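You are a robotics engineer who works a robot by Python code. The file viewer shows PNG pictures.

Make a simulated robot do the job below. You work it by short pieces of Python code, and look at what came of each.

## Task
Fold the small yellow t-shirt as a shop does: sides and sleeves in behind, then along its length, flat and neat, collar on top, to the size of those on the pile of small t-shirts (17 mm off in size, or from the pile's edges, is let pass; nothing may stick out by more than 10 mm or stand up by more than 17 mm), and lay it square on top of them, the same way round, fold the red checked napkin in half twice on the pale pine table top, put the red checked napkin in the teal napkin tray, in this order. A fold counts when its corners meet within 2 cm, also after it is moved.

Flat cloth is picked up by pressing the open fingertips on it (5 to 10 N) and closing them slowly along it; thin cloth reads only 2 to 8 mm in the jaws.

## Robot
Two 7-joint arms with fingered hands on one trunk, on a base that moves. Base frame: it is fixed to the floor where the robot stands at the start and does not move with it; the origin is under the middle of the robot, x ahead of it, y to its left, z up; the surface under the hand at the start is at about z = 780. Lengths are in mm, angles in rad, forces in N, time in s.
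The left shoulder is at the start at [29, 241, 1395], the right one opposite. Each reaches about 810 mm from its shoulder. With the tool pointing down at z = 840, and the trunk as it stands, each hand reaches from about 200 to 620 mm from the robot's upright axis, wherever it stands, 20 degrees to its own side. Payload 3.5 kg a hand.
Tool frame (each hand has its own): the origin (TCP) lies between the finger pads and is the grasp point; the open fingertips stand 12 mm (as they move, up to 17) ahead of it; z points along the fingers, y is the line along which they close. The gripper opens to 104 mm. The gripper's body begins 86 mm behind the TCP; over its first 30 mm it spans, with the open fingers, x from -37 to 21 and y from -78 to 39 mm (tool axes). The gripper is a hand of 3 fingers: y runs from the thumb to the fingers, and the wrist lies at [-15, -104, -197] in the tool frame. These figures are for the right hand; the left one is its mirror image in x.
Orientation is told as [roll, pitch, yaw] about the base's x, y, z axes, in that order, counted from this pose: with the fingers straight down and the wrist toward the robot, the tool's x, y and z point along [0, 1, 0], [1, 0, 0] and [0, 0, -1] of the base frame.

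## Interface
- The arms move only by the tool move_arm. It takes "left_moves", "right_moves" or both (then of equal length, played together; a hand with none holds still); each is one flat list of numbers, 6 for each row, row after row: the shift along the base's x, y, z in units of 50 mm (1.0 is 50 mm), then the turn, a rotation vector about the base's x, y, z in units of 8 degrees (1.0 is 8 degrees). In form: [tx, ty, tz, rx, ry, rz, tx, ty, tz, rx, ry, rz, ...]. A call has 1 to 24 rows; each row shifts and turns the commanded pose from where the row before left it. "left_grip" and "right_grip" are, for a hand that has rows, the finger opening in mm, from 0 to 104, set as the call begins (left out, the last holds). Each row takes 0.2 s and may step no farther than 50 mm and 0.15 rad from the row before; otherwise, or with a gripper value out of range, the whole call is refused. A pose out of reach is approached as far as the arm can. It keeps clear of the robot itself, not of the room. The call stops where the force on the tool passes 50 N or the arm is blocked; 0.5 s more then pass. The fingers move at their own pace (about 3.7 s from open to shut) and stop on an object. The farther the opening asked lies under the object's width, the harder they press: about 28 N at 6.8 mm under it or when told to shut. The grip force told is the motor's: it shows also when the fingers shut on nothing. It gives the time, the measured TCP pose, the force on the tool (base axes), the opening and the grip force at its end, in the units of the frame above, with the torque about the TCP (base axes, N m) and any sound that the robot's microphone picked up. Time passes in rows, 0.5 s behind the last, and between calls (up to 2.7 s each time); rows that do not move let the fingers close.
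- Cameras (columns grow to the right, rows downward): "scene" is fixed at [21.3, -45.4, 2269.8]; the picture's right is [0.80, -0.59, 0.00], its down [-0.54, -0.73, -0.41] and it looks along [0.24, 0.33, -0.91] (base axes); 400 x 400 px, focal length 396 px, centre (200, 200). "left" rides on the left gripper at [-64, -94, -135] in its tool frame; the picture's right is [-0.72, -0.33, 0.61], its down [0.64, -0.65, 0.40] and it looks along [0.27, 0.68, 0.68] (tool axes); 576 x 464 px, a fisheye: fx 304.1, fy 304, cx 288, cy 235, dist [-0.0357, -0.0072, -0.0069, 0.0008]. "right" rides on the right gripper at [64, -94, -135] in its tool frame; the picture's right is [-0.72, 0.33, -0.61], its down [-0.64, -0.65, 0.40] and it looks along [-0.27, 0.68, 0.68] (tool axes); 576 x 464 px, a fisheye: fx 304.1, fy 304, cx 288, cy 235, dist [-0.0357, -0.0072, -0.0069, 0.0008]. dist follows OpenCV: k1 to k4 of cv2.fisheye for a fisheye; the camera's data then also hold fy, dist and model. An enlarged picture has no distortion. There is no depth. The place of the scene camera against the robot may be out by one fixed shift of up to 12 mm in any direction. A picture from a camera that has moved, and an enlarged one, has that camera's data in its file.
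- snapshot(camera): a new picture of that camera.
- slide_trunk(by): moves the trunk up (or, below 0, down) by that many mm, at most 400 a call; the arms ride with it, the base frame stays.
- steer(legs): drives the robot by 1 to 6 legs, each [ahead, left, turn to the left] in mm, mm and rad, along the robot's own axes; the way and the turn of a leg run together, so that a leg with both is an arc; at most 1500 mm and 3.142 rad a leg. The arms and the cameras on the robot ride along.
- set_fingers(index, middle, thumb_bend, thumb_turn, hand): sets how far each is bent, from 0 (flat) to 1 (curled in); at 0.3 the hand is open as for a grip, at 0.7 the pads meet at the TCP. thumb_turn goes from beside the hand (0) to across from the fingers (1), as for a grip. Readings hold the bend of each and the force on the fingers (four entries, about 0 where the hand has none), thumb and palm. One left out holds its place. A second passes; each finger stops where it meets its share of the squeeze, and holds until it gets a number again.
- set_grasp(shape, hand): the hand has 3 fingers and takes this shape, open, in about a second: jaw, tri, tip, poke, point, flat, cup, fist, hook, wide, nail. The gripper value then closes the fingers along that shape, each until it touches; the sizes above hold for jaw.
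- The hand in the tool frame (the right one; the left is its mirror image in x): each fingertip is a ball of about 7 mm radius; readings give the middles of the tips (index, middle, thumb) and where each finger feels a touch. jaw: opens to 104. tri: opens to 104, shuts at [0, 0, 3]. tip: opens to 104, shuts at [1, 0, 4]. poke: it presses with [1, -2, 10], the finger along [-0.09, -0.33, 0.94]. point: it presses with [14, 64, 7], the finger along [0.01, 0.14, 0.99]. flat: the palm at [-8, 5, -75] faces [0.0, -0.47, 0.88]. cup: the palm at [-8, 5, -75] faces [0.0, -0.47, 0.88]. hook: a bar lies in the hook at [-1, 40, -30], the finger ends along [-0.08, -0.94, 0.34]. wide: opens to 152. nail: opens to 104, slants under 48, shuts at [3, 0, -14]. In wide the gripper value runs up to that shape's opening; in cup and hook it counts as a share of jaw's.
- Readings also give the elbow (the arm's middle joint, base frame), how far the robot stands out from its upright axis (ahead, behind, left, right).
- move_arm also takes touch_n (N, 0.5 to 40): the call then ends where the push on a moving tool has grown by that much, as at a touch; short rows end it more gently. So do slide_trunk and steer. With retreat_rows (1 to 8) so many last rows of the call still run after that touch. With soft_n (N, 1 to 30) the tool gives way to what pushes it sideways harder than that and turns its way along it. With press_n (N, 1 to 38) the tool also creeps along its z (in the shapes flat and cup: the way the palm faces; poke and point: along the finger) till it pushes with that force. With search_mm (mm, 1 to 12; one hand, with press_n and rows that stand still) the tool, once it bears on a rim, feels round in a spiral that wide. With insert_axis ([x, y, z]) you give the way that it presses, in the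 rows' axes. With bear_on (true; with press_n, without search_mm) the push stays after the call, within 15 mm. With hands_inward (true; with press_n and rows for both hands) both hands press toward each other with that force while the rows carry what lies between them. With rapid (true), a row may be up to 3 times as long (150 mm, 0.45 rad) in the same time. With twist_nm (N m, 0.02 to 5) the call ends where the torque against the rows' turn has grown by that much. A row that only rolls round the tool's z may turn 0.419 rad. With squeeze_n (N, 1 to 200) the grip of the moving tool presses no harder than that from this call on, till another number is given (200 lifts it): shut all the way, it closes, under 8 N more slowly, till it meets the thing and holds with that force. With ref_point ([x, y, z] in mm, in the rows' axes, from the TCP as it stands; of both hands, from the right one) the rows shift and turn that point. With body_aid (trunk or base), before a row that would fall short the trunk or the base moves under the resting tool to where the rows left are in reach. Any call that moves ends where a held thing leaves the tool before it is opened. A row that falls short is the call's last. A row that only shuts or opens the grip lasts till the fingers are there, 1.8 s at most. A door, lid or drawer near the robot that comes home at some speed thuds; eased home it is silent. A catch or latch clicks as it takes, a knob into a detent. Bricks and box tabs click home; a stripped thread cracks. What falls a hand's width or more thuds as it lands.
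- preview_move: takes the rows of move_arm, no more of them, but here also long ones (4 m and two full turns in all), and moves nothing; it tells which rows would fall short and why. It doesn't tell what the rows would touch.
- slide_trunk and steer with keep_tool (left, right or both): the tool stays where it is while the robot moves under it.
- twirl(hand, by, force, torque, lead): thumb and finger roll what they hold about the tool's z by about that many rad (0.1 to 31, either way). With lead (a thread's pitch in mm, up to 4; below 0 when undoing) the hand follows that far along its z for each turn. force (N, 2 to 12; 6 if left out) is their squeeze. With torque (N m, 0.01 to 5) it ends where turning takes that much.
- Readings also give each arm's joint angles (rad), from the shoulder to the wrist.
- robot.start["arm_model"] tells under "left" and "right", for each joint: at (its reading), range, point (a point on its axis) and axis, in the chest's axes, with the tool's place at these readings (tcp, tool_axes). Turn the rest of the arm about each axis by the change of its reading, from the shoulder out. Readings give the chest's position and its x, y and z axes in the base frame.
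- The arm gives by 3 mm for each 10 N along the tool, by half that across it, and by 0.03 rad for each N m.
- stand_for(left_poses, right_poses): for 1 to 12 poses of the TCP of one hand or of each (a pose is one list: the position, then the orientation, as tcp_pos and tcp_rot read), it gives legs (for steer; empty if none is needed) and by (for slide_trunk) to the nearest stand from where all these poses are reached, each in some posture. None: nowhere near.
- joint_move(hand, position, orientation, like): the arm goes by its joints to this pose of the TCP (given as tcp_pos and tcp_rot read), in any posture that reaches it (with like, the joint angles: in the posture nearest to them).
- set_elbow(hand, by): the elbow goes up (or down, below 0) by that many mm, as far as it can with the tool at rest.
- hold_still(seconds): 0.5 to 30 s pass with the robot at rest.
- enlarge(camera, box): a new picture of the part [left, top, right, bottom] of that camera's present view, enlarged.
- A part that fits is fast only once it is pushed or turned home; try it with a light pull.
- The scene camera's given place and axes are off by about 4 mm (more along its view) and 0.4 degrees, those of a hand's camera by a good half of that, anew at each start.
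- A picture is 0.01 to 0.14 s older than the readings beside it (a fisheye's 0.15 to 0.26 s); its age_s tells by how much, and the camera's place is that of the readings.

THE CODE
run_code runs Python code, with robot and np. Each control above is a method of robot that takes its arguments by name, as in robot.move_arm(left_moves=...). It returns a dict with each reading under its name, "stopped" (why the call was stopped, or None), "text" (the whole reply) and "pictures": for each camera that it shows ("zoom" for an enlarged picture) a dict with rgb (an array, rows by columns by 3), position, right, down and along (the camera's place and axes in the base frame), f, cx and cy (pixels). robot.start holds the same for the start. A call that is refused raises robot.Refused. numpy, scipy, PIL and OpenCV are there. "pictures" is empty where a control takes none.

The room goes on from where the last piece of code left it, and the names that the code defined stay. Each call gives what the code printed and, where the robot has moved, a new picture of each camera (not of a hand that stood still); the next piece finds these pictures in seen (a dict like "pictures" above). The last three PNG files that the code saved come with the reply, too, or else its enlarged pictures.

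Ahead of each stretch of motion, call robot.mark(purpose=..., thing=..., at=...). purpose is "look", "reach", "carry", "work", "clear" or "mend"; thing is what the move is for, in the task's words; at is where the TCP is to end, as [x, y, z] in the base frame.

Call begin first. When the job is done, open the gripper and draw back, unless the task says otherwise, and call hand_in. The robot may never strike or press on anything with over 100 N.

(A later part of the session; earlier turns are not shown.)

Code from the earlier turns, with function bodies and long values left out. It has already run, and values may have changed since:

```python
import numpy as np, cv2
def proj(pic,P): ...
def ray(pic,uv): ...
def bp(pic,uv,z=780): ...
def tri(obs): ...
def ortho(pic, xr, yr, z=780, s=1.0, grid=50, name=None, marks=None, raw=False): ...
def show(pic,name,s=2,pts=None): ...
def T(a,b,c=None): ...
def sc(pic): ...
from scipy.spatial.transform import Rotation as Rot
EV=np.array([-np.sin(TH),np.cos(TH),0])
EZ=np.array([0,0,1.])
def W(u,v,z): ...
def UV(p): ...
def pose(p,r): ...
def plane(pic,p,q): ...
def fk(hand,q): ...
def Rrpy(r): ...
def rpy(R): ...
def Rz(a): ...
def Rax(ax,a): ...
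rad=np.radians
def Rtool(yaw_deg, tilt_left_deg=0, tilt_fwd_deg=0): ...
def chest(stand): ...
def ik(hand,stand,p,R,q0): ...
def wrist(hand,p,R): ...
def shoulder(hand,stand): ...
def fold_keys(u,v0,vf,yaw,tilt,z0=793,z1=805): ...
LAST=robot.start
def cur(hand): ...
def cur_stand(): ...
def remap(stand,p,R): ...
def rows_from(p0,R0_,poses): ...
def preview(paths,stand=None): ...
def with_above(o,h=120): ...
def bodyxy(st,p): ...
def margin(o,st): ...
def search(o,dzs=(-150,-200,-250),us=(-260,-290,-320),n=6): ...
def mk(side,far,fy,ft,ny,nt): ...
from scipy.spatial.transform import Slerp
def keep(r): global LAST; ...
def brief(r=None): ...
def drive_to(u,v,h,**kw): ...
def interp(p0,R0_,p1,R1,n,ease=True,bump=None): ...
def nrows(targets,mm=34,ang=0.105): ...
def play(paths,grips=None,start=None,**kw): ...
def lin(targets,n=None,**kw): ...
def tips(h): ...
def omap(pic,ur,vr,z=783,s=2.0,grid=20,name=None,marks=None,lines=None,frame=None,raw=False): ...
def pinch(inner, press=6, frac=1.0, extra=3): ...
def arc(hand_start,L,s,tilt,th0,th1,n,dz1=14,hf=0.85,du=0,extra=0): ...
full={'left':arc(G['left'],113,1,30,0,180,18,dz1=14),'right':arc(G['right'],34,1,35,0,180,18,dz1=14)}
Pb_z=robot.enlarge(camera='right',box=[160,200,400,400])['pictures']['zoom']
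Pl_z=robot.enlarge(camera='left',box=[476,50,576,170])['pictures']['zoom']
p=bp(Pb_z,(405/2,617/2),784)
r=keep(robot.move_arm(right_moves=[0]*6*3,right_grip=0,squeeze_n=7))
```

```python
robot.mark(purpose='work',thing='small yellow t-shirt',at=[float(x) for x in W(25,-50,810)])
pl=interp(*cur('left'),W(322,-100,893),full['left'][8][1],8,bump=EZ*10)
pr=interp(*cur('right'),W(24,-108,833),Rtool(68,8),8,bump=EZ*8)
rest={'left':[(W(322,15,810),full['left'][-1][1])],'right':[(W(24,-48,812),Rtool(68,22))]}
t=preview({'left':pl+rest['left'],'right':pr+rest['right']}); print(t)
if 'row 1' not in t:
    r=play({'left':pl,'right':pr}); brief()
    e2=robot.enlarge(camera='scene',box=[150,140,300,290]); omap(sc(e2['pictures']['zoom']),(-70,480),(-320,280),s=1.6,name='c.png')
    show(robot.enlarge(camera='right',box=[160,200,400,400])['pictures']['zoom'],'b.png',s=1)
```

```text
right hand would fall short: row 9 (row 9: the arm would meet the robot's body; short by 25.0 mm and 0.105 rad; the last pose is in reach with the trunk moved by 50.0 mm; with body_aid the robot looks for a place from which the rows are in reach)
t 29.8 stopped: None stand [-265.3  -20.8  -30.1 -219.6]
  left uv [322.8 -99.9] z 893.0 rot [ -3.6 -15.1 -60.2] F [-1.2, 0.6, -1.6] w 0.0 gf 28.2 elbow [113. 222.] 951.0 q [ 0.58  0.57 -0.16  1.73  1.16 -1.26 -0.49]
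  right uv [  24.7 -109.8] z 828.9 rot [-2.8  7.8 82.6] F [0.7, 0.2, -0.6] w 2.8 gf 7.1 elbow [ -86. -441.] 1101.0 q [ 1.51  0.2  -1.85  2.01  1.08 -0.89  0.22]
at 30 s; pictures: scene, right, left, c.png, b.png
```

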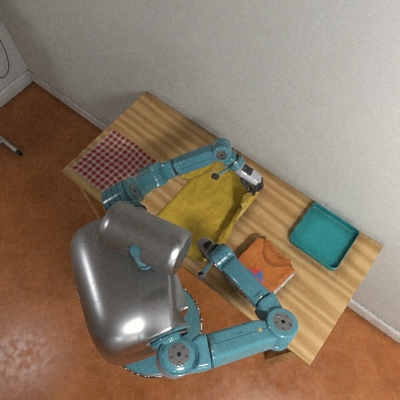

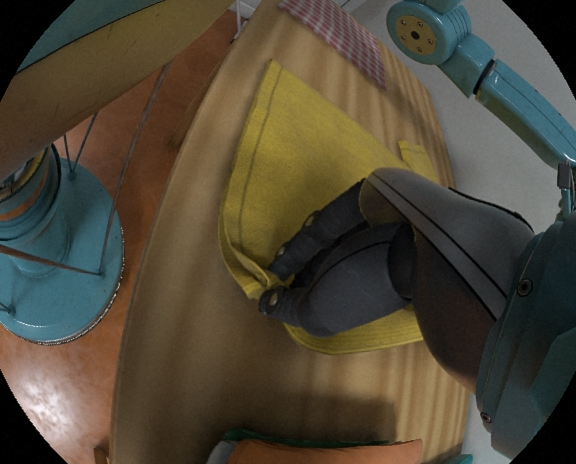

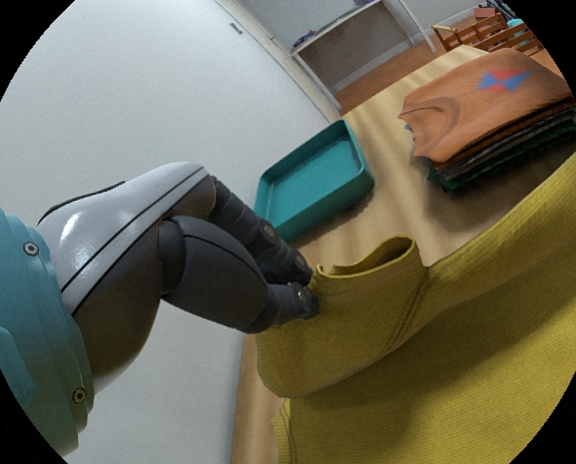

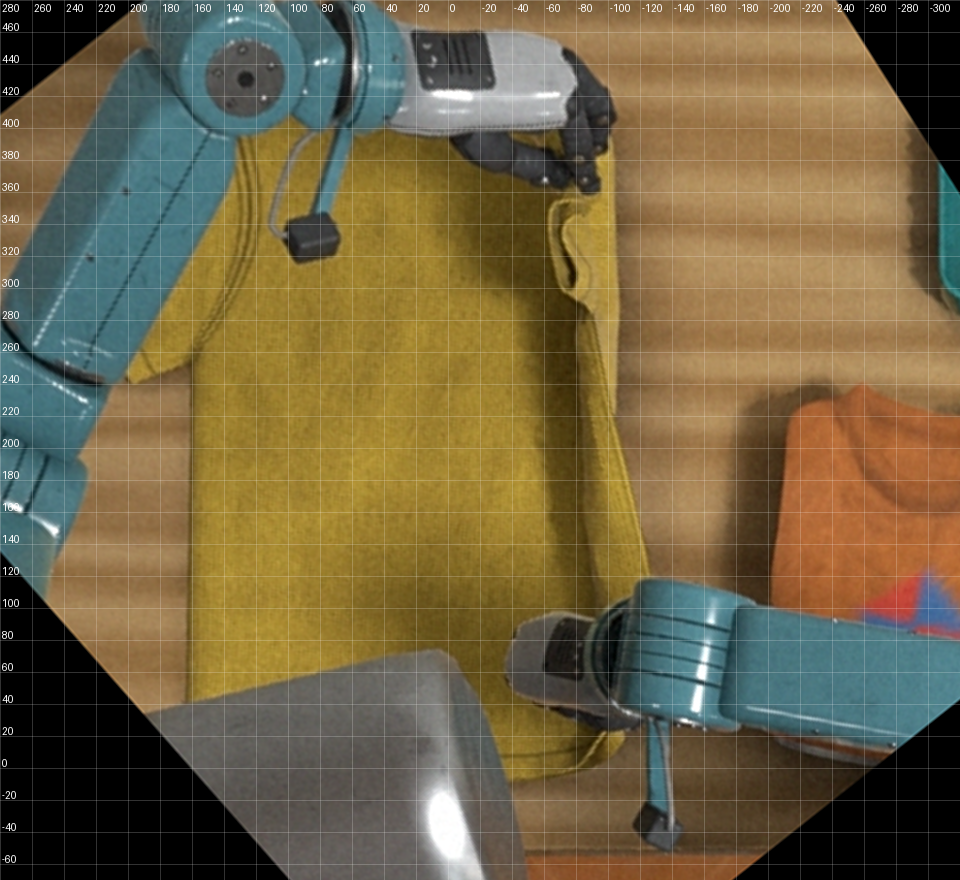

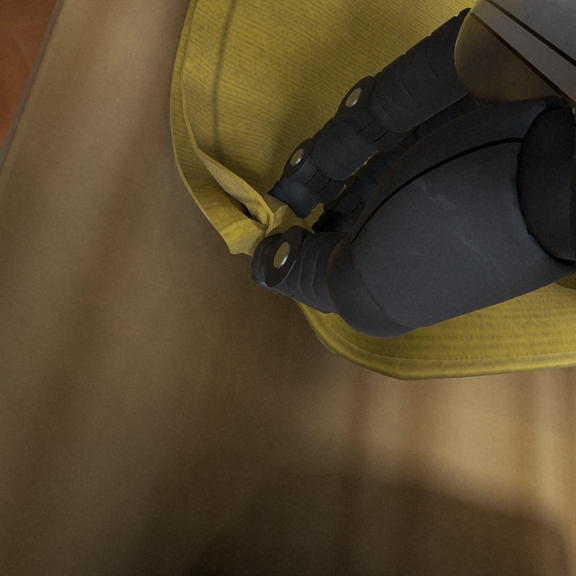

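```python
r=keep(robot.slide_trunk(by=50,keep_tool='both')); brief()
pl=interp(*cur('left'),W(322,-8,814),full['left'][-1][1],10,bump=EZ*12+EV*8)
pr=interp(*cur('right'),W(27,-66,808),Rtool(70,24),10,bump=EZ*6)
t=preview({'left':pl,'right':pr}); print(t)
def smap(name='c.png',ur=(-70,480),vr=(-320,280),box=[150,140,300,290],z=786,s=1.6,**kw):
    e2=robot.enlarge(camera='scene',box=box)['pictures']['zoom']; omap(sc(e2),ur,vr,z=z,s=s,name=name,**kw); return e2
if 'every row' in t:
    r=play({'left':pl,'right':pr}); brief()
    smap(lines=[[(0,-91),(440,-91)]])
    omap(robot.snapshot(camera='right')['pictures']['right'],(-50,150),(-180,20),z=787,s=4.5,grid=10,name='b.png')
```

```text
t 31.3 stopped: None stand [-265.2  -20.8  -30.1 -171.3]
  left uv [ 322.7 -100.2] z 892.3 rot [ -3.7 -15.1 -60.2] F [-1.2, -0.1, -1.6] w 0.0 gf 28.0 elbow [ 92. 216.] 990.0 q [ 0.52  0.52 -0.18  1.58  1.15 -1.17 -0.63]
  right uv [  24.4 -109.7] z 828.8 rot [-2.8  7.8 82.7] F [0.3, 0.4, -0.7] w 2.8 gf 7.3 elbow [-101. -428.] 1128.0 q [ 1.4   0.18 -1.93  1.88  1.04 -0.78  0.14]
every row is in reach
t 33.9 stopped: None stand [-265.3  -20.8  -30.1 -169.9]
  left uv [321.5  -8.5] z 815.3 rot [ -8.  -29.2 -58.6] F [-2.0, 0.6, -2.2] w 0.0 gf 27.7 elbow [ 42. 251.] 969.9 q [ 0.27  0.51  0.1   1.29  1.62 -1.13 -1.28]
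  right uv [ 26.8 -66.2] z 808.8 rot [-8.7 22.2 83.4] F [0.3, 0.1, -0.4] w 2.8 gf 7.1 elbow [ -71. -342.] 1101.0 q [ 1.29 -0.12 -1.9   1.68  0.95 -1.13  0.18]
at 34 s; pictures: scene, right, left, c.png, b.png
```

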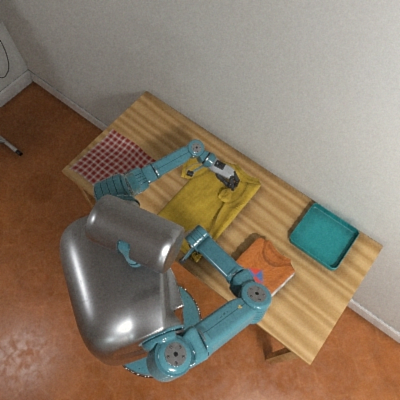

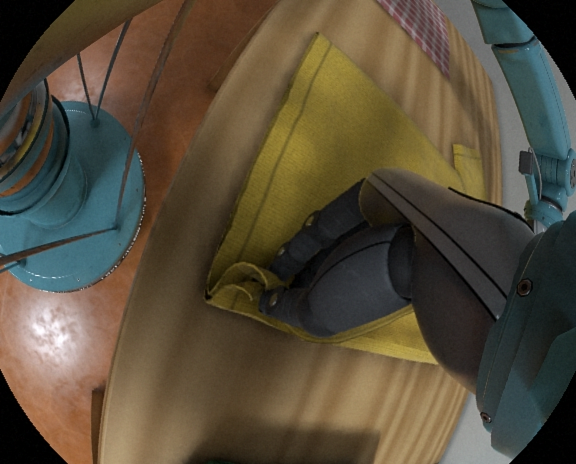

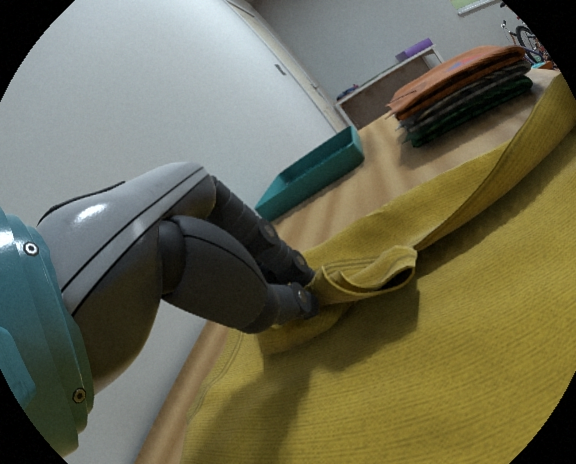

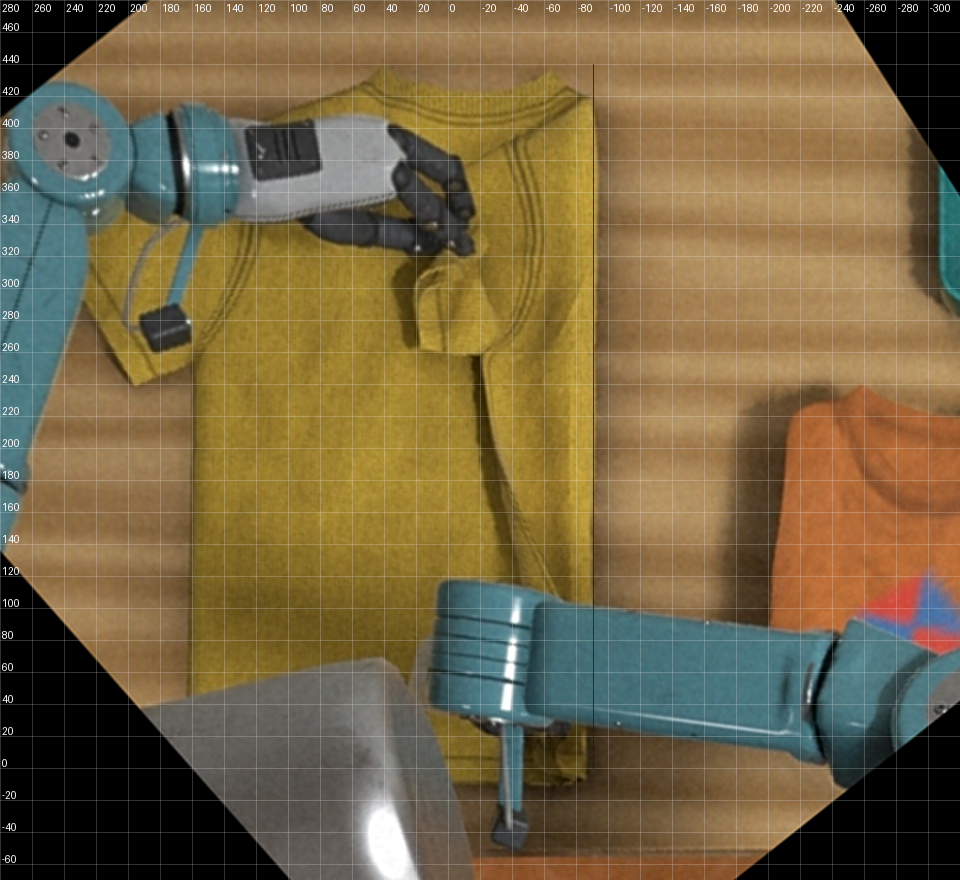

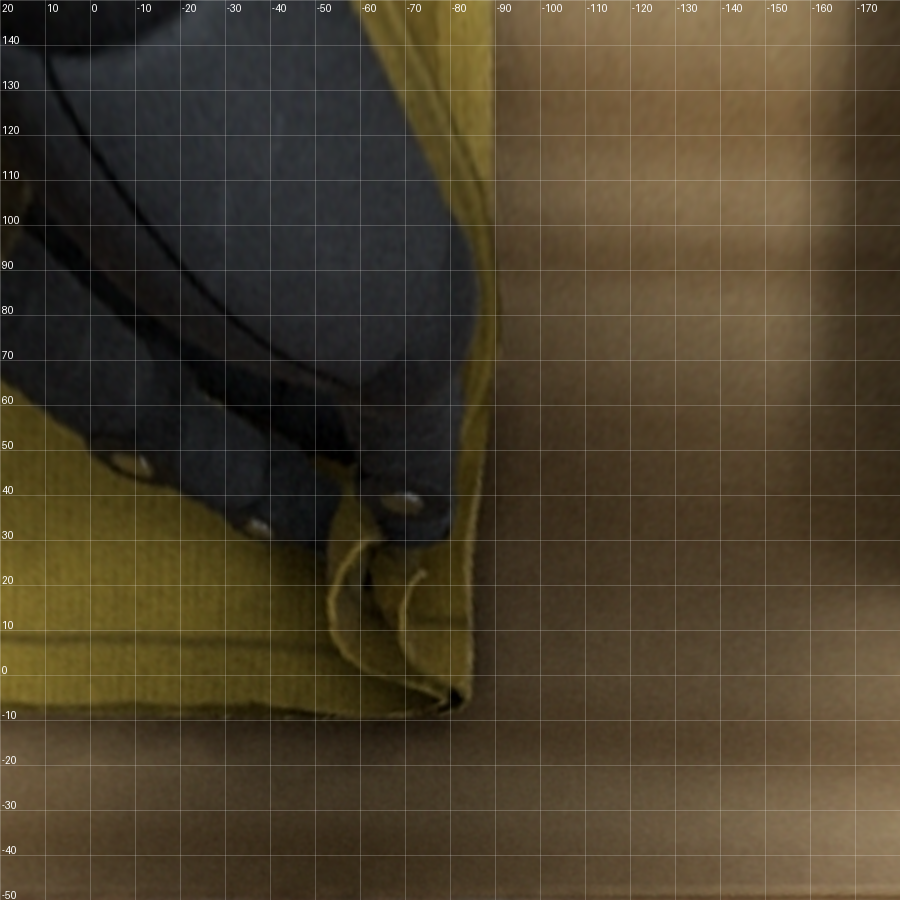

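```python
robot.mark(purpose='work',thing='small yellow t-shirt',at=[float(x) for x in W(16,0,806)])
p0,R0_=cur('right')
pr=[(p0,R0_)]*1+interp(p0,R0_,W(22,-45,805),Rtool(85,8),4,ease=False)
pr+=interp(*pr[-1],W(15,5,805),Rtool(90,0),6,ease=False)
pr+=interp(*pr[-1],W(15,15,850),Rtool(85,0),3)
t=preview({'right':pr}); print(t)
if 'every row' in t:
    r=play({'right':pr},grips={'right':18}); brief()
    smap(lines=[[(0,-91),(440,-91)]])
    omap(robot.snapshot(camera='right')['pictures']['right'],(-50,150),(-130,70),z=789,s=4.5,grid=10,name='b.png')
```

```text
every row is in reach
t 37.8 stopped: None stand [-265.3  -20.8  -30.1 -169.6]
  left uv [321.6  -8.3] z 815.0 rot [ -7.9 -29.2 -58.6] F [-1.9, 0.6, -2.4] w 0.0 gf 28.1 elbow [ 42. 251.] 969.9 q [ 0.27  0.51  0.1   1.29  1.62 -1.13 -1.28]
  right uv [14.8 14.8] z 849.5 rot [  0.    0.3 100.2] F [0.6, 0.0, -0.2] w 17.5 gf 0.1 elbow [-108. -338.] 1039.0 q [ 1.02 -0.06 -1.58  1.67  1.13 -1.06 -0.36]
at 38 s; pictures: scene, right, c.png, b.png
```

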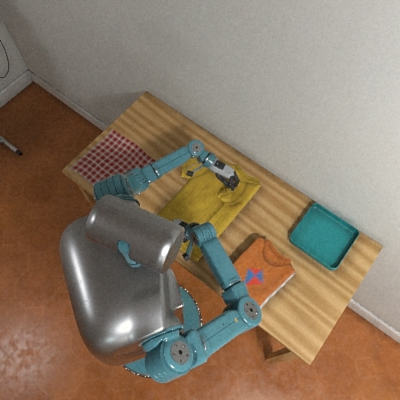

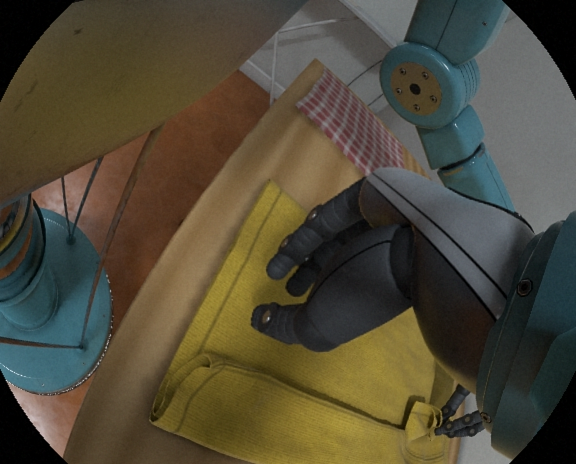

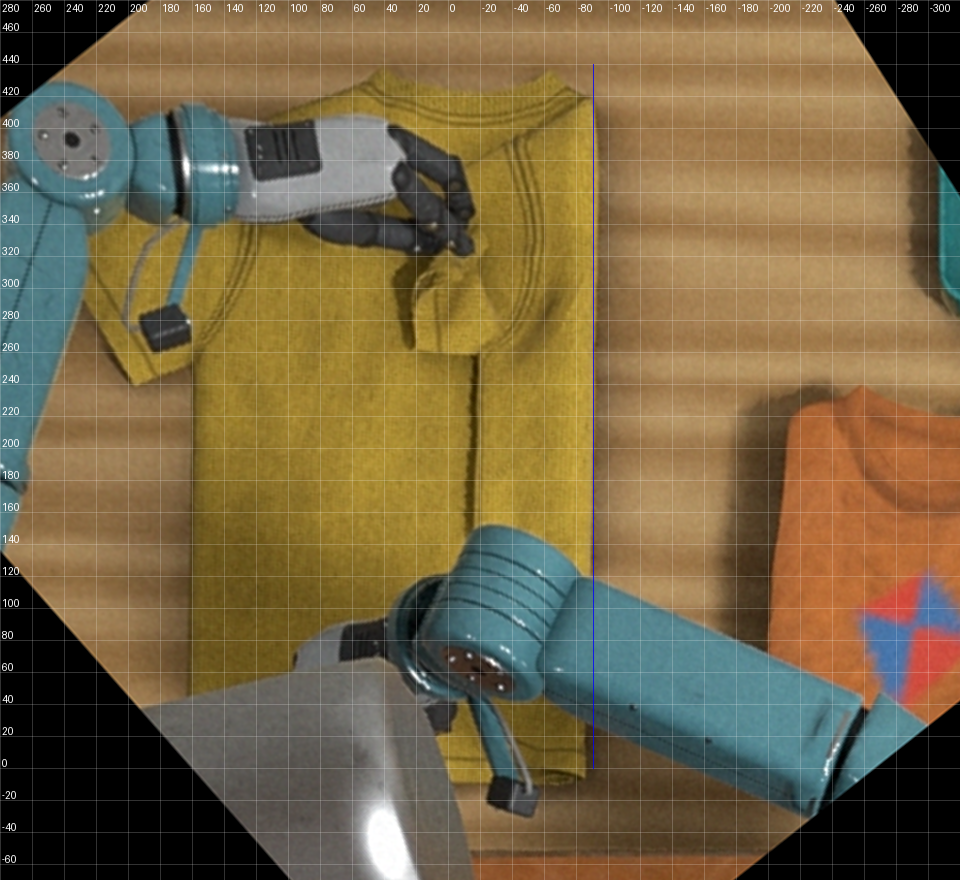

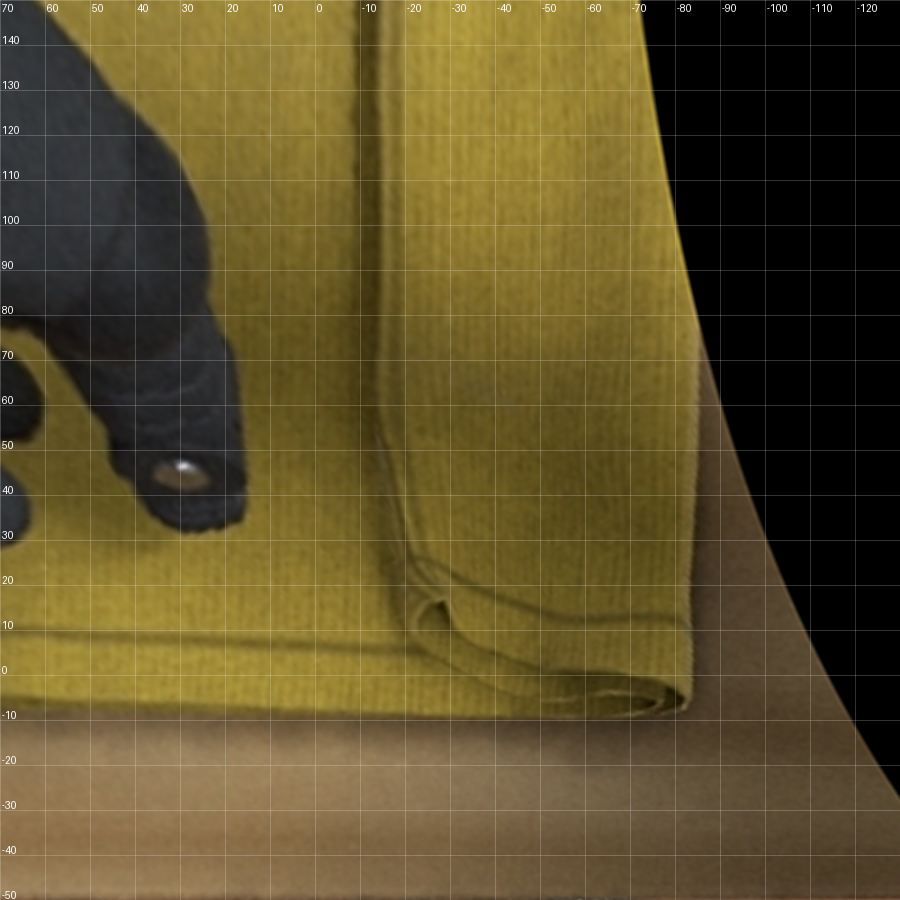

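```python
robot.mark(purpose='work',thing='small yellow t-shirt',at=[float(x) for x in W(332,90,806)])
p0,R0_=cur('left')
pl=[(p0,R0_)]*1+interp(p0,R0_,W(324,18,807),Rtool(-82,10),4,ease=False)
pl+=interp(*pl[-1],W(330,90,806),Rtool(-88,0),7,ease=False)
pl+=interp(*pl[-1],W(300,120,880),Rtool(-80,0),4)
t=preview({'left':pl}); print(t)
if 'every row' in t:
    r=play({'left':pl},grips={'left':18}); brief()
    smap(lines=[[(0,-91),(440,-91)]])
    omap(robot.snapshot(camera='left')['pictures']['left'],(200,460),(-130,170),z=789,s=3.2,grid=10,name='b.png')
```

```text
every row is in reach
t 42.1 stopped: None stand [-265.3  -20.8  -30.1 -169.6]
  left uv [300.3 120.8] z 880.5 rot [ -0.3  -0.1 -65.1] F [0.2, 0.1, -0.7] w 16.7 gf 0.1 elbow [ 51. 353.] 1045.0 q [ 0.1   0.92  0.13  1.71  1.42 -1.32 -0.86]
  right uv [14.8 14.8] z 849.3 rot [  0.    0.3 100.3] F [0.6, -0.2, -0.2] w 17.5 gf 0.0 elbow [-108. -338.] 1039.0 q [ 1.02 -0.06 -1.58  1.67  1.13 -1.06 -0.36]
at 42 s; pictures: scene, left, c.png, b.png
```

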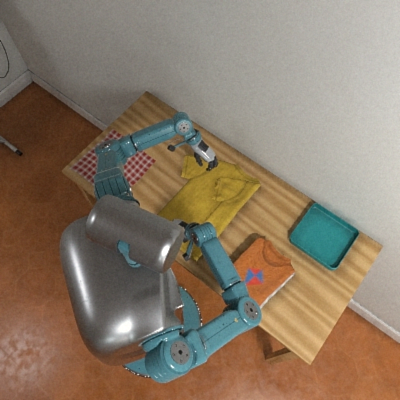

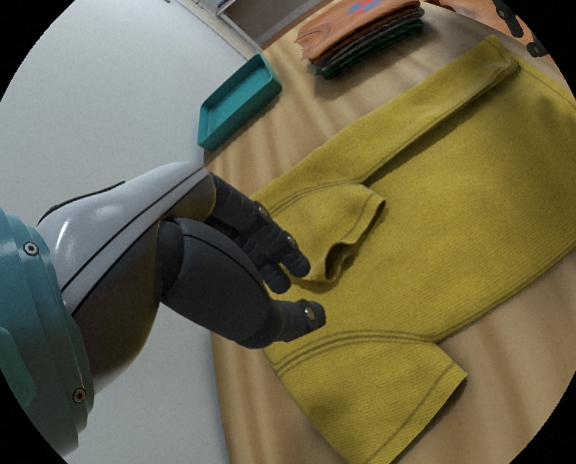

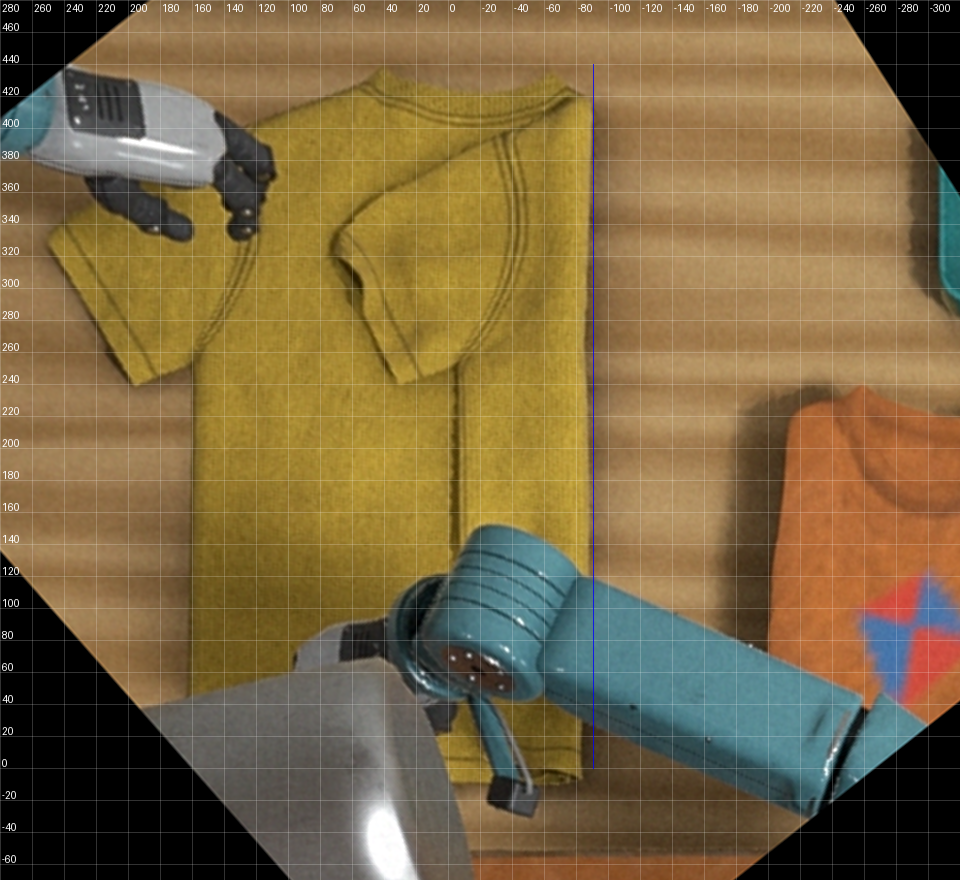

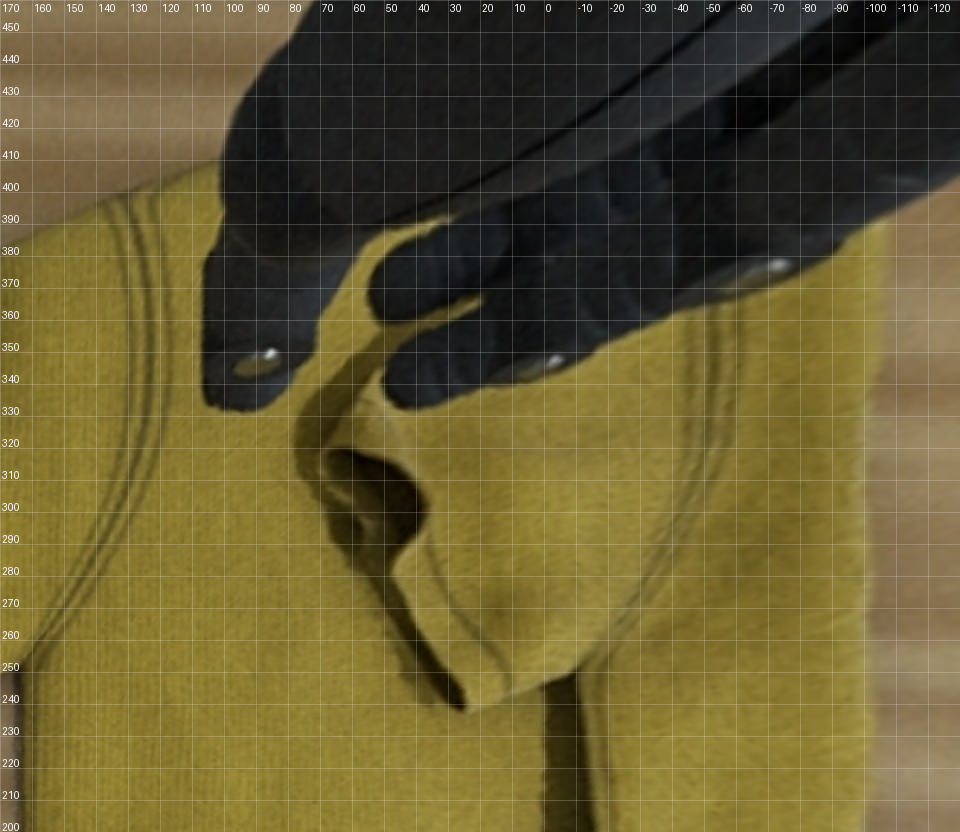

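```python
st=(-262,12,30,cur_stand()[3])
o={'right':fold_keys(321,213,88,76,28),'left':fold_keys(16,138,91,-75,22)}
print(preview(with_above(o,50),st))
st2=(-262,25,28,cur_stand()[3])
print(preview(with_above(o,50),st2))
```

```text
every row is in reach
every row is in reach
at 42 s; pictures: scene
```

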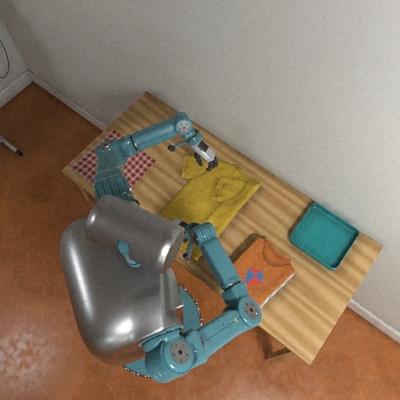

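```python
pr_=robot.snapshot(camera='right')['pictures']['right']
pl_=robot.snapshot(camera='left')['pictures']['left']
sn=robot.enlarge(camera='right',box=[0,80,240,400])['pictures']['zoom']
Aw=np.array([7.3,278.4,0])+Rz(-0.262)@np.array([164,77.5,292])
print(proj(pr_,Aw))
n=plane(pr_,(83,347),(158,125))
# points of the strut's plane at table height, and their distance from the upright axis
for ang in range(-20,70,10):
    d=Rz(-0.262+rad(ang))@np.array([1,0,0.]); c=np.array([7.3,278.4,780]); t=(n@(pr_['position']-c))/(n@d); print(ang,round(t),UV(c+t*d).round(0))
```

```text
[ 82.01209065 346.790781  ]
-20 473 [  38. -384.]
-10 336 [  -9. -237.]
0 266 [ -35. -154.]
10 226 [-53. -99.]
20 202 [-66. -56.]
30 188 [-77. -21.]
40 181 [-87.  10.]
50 179 [-97.  40.]
60 183 [-107.   71.]
at 42 s; pictures: 106_zoom.png
```

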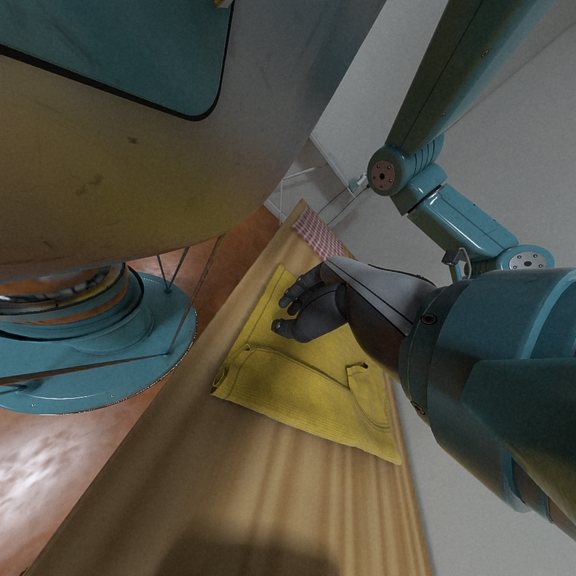

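```python
robot.mark(purpose='reach',thing='small yellow t-shirt',at=[float(x) for x in W(321,213,793)])
r=drive_to(-264,20,29); brief()
tg={'right':(W(321,213,845),Rtool(76)),'left':(W(16,138,845),Rtool(-75))}
P=lin(tg,bump=EZ*25); print(len(P['left'])); t=preview(P); print(t)
Pn=robot.snapshot(camera='left')['pictures']['left']; Pn_r=robot.snapshot(camera='right')['pictures']['right']
if 'every row' in t and not r['stopped']:
    r=play(P,grips={'right':36,'left':30}); brief()
    omap(robot.snapshot(camera='left')['pictures']['left'],(-50,120),(60,230),z=784,s=5,grid=10,name='a.png',marks=[UV(t) for t in tips('left')])
    omap(robot.snapshot(camera='right')['pictures']['right'],(220,420),(110,300),z=784,s=4.5,grid=10,name='b.png',marks=[UV(t) for t in tips('right')])
```

```text
t 45.1 stopped: None stand [-264.3   19.9   28.8 -169.6]
  left uv [-92.2 576.7] z 880.2 rot [-0.3 -0.1 -6.4] F [-0.3, 0.2, -0.6] w 16.7 gf 0.1 elbow [-420.  485.] 1044.0 q [ 0.1   0.92  0.13  1.71  1.42 -1.32 -0.86]
  right uv [-149.8  277.7] z 849.4 rot [  0.    0.3 159. ] F [0.6, -0.2, -0.6] w 17.5 gf 0.0 elbow [ 88. -10.] 1039.0 q [ 1.02 -0.06 -1.58  1.67  1.13 -1.06 -0.36]
14
every row is in reach
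t 48.4 stopped: None stand [-264.3   20.    28.8 -170. ]
  left uv [ 16.4 137.9] z 844.9 rot [  0.   -0.1 -59.8] F [-0.3, 0.4, 0.0] w 28.1 gf 0.1 elbow [-234.  362.] 954.0 q [ 0.51  0.22 -0.87  1.93  0.93 -1.5  -0.72]
  right uv [321.2 213.2] z 845.7 rot [ 0.1 -0.2 91.1] F [-0.2, 0.3, -0.3] w 35.2 gf 0.1 elbow [ 169. -131.] 1082.0 q [ 1.13  0.42 -1.17  1.12  1.22 -0.85 -0.27]
at 48 s; pictures: scene, right, left, a.png, b.png
```

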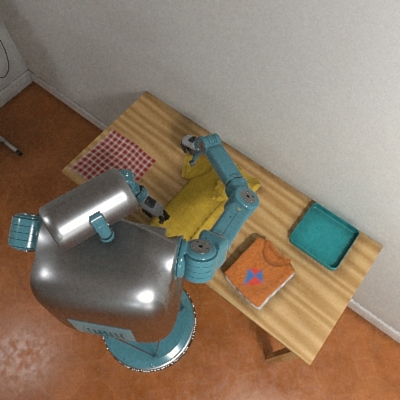

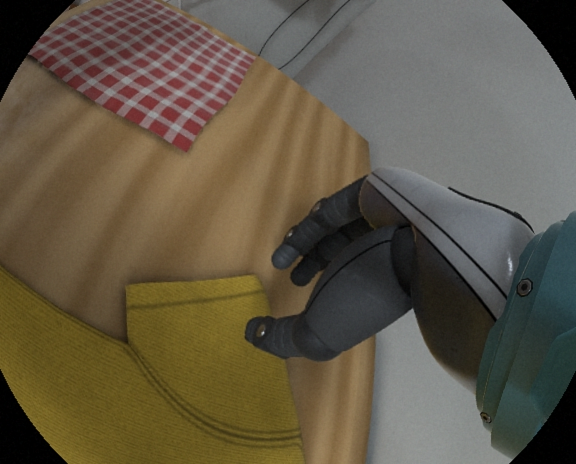

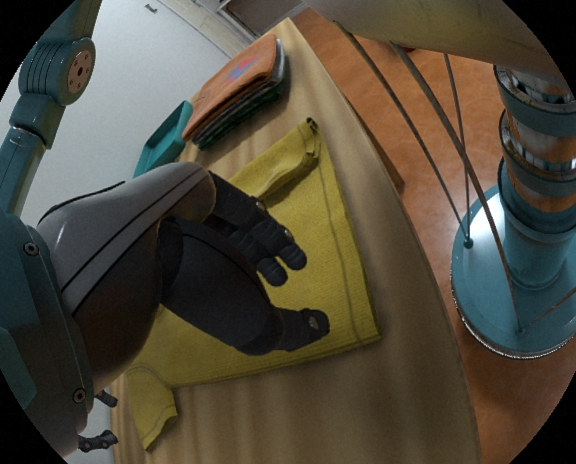

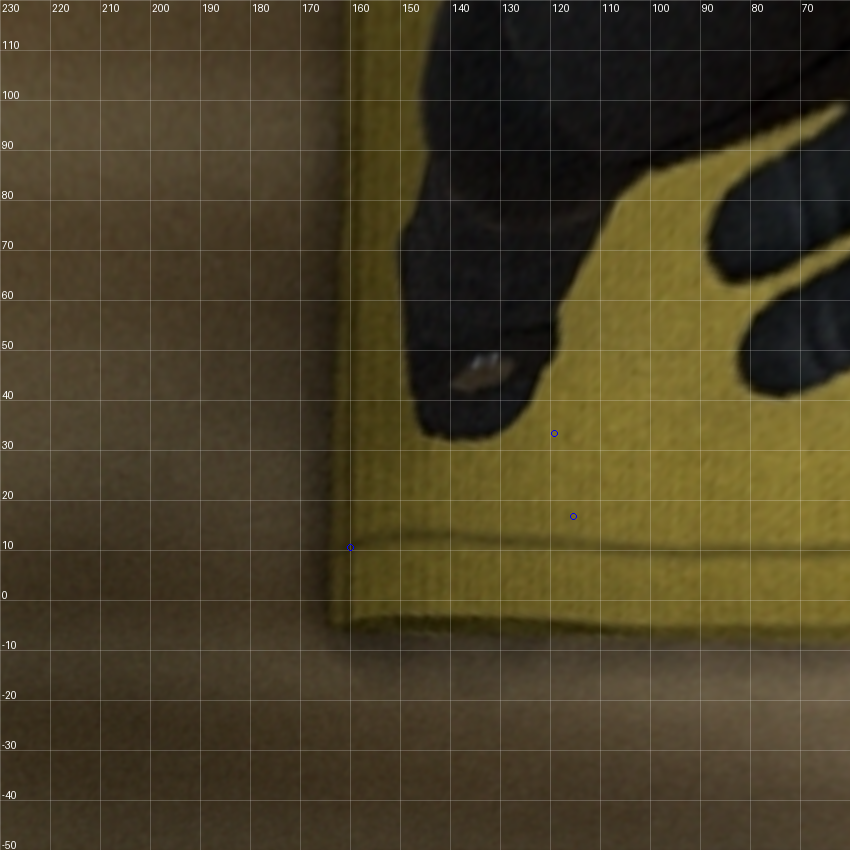

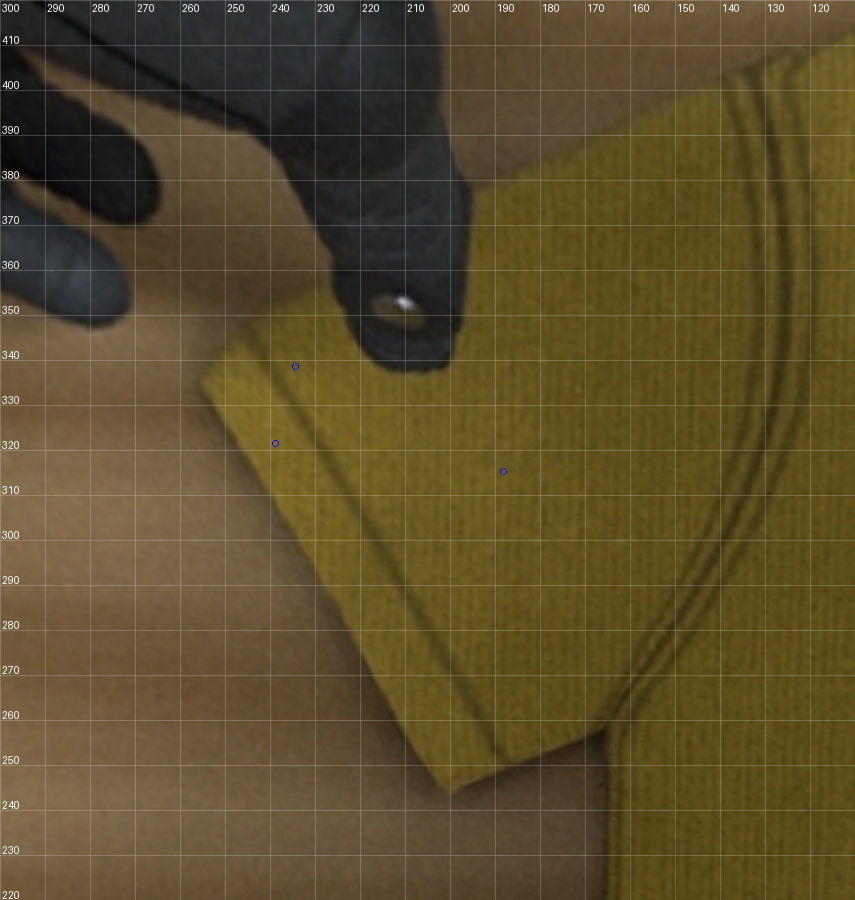

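```python
def pinch2(inner,press=7,frac=1.0,w=5):
    kw={}; n=int(np.ceil((max(LAST[h+'_gripper_width'] for h in inner)-w)/5.6))+1
    for h,s in inner.items():
        p,R=cur(h); d=R[:,1].copy(); d[2]=0; d/=np.linalg.norm(d)
        tot=frac*(LAST[h+'_gripper_width']-w)/2; rows=[]
        for i in range(n):
            st=min(2.8*frac,tot); tot-=st; rows+=list(s*d*st/50)+[0,0,0]
        kw[h+'_moves']=[float(x) for x in rows]; kw[h+'_grip']=w
    r=keep(robot.move_arm(press_n=press,squeeze_n=7,**kw))
    kw={}
    for h in inner: kw[h+'_moves']=[0]*12; kw[h+'_grip']=0
    return keep(robot.move_arm(squeeze_n=7,**kw))
def zoomtips(h,name=None):
    z=robot.enlarge(camera=h,box=[200,210,360,370] if h=='right' else [216,210,376,370])['pictures']['zoom']
    show(z,name or (h+'_tips.png'),s=1); return z
tg={'right':(W(324,216,800),Rtool(76)),'left':(W(11,137,800),Rtool(-75))}
r=play(lin(tg,n=4)); 
r=keep(robot.move_arm(left_moves=[0]*6*5,right_moves=[0]*6*5,press_n=7)); brief()
print([UV(t).round(1) for t in tips('right')],[UV(t).round(1) for t in tips('left')])
r=pinch2({'left':1,'right':-1},frac=0.9); brief()
print(r['left_fingertips'],r['right_fingertips'])
print([UV(t).round(1) for t in tips('right')],[UV(t).round(1) for t in tips('left')])
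zoomtips('left'); zoomtips('right')
```

```text
t 51.2 stopped: None stand [-264.3   20.    28.8 -169.9]
  left uv [ 10.6 136.7] z 792.8 rot [  0.1  -0.4 -59.8] F [0.3, 0.7, 8.3] w 30.0 gf 0.0 elbow [-254.  358.] 947.0 q [ 0.44  0.25 -0.91  1.82  0.9  -1.37 -0.83]
  right uv [323.6 216.6] z 793.2 rot [-0.1  0.  91.1] F [0.0, -1.0, 8.6] w 37.3 gf 0.0 elbow [ 154. -106.] 1063.0 q [ 1.07  0.32 -1.16  0.91  1.26 -0.75 -0.44]
[array([324.6, 241.9]), array([340.9, 237.7]), array([317. , 190.6])] [array([  9.8, 115.4]), array([ 27.9, 118.2]), array([  4.6, 158.8])]
t 53.6 stopped: None stand [-264.3   19.9   28.8 -169.9]
  left uv [ 13.6 126.5] z 791.1 rot [  0.1  -0.2 -59.8] F [-1.3, 2.6, 6.8] w 11.2 gf 7.3 elbow [-248.  351.] 946.0 q [ 0.44  0.22 -0.92  1.8   0.87 -1.36 -0.81]
  right uv [319.6 204.1] z 792.4 rot [-0.1 -0.2 91.2] F [-0.3, 0.9, 7.7] w 7.8 gf 6.8 elbow [ 155. -123.] 1060.0 q [ 1.04  0.38 -1.16  0.99  1.24 -0.75 -0.4 ]
[[-6.4, 8.5, 1.7], [11.0, 8.2, 2.0], [0.1, -7.7, 1.0]] [[6.4, 8.4, 3.1], [-10.8, 7.8, 3.4], [0.6, -7.0, 1.2]]
[array([315.4, 213.8]), array([332. , 209.1]), array([317.3, 197.4])] [array([  9.7, 116.6]), array([ 26.4, 121.5]), array([ 11.7, 134. ])]
at 54 s; pictures: scene, right, left, left_tips.png, right_tips.png
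```

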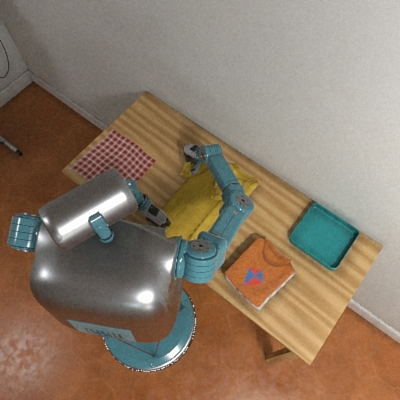

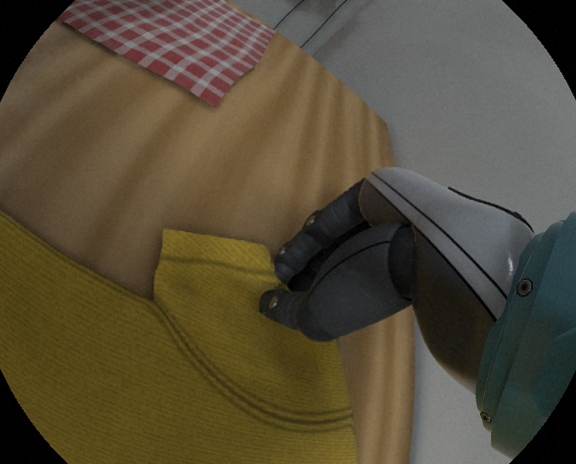

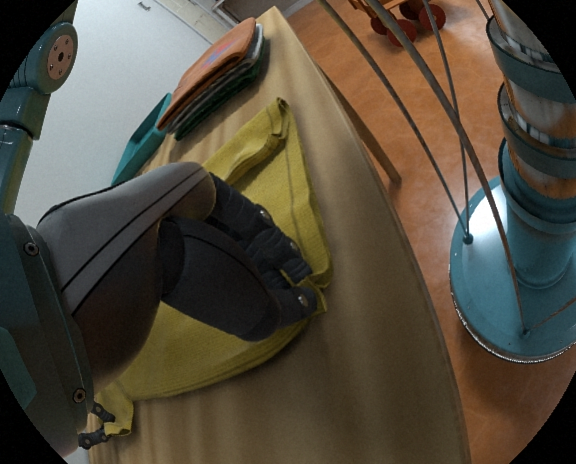

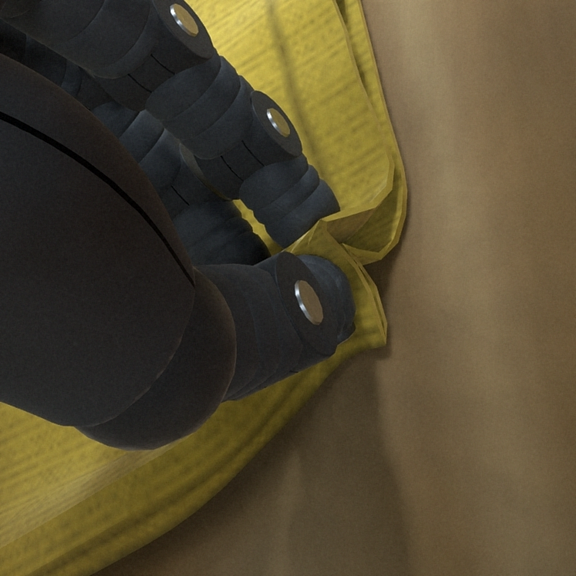

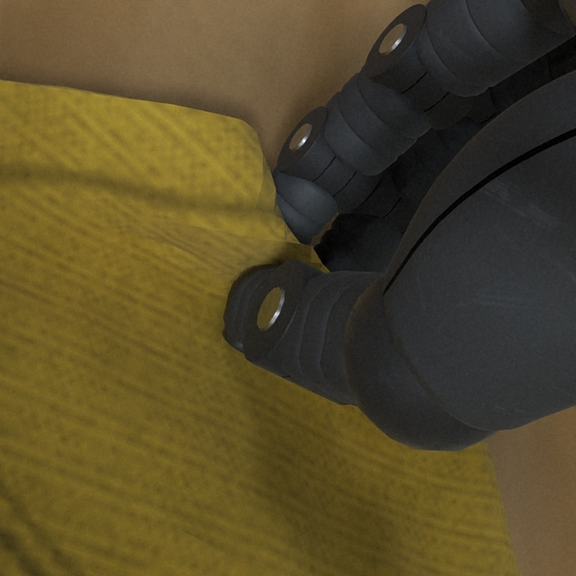

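```python
def pressed_start(hs,d=3.5): return {h:(cur(h)[0]-d*EZ,cur(h)[1]) for h in hs}
def foldpath(h,pend,Rend,height,n):
    p0,R0_=cur(h); S_=Slerp([0,1],Rot.from_matrix([R0_,Rend])); out=[]
    for i in range(1,n+1):
        th=np.pi*i/n; f=(1-np.cos(th))/2; g=i/n
        p=p0+(pend-p0)*f; p[2]=p0[2]+(pend[2]-p0[2])*min(1,2*g)+height*np.sin(th)
        out.append((p,S_(g).as_matrix()))
    return out
pr=foldpath('right',W(321,19,818),Rtool(76,-28),72,18)
pl=foldpath('left',W(12,80,809),Rtool(-85,-20),14,18)
t=preview({'left':pl,'right':pr}); print(t)
robot.mark(purpose='work',thing='small yellow t-shirt',at=[float(x) for x in pr[-1][0]])
if 'every row' in t:
    r=play({'left':pl,'right':pr},start=pressed_start(['left','right'])); brief()
    smap(lines=[[(0,91),(440,83)]])
    omap(robot.snapshot(camera='left')['pictures']['left'],(-50,150),(-20,180),z=787,s=4.5,grid=10,name='b.png')
```

```text
every row is in reach
t 57.7 stopped: None stand [-264.3   20.    28.8 -169.9]
  left uv [12. 80.] z 809.8 rot [  1.8  20.2 -69.4] F [0.7, 1.1, -0.1] w 10.6 gf 7.0 elbow [-173.  305.] 967.0 q [ 0.63 -0.02 -1.22  1.72  0.65 -1.64 -0.62]
  right uv [321.1  16.7] z 816.0 rot [  7.1 -26.5  89.4] F [-0.1, -1.2, -0.1] w 4.0 gf 6.2 elbow [  88. -310.] 1035.0 q [ 0.45  0.86 -0.59  1.31  2.13 -0.72 -1.35]
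at 58 s; pictures: scene, right, left, c.png, b.png
```

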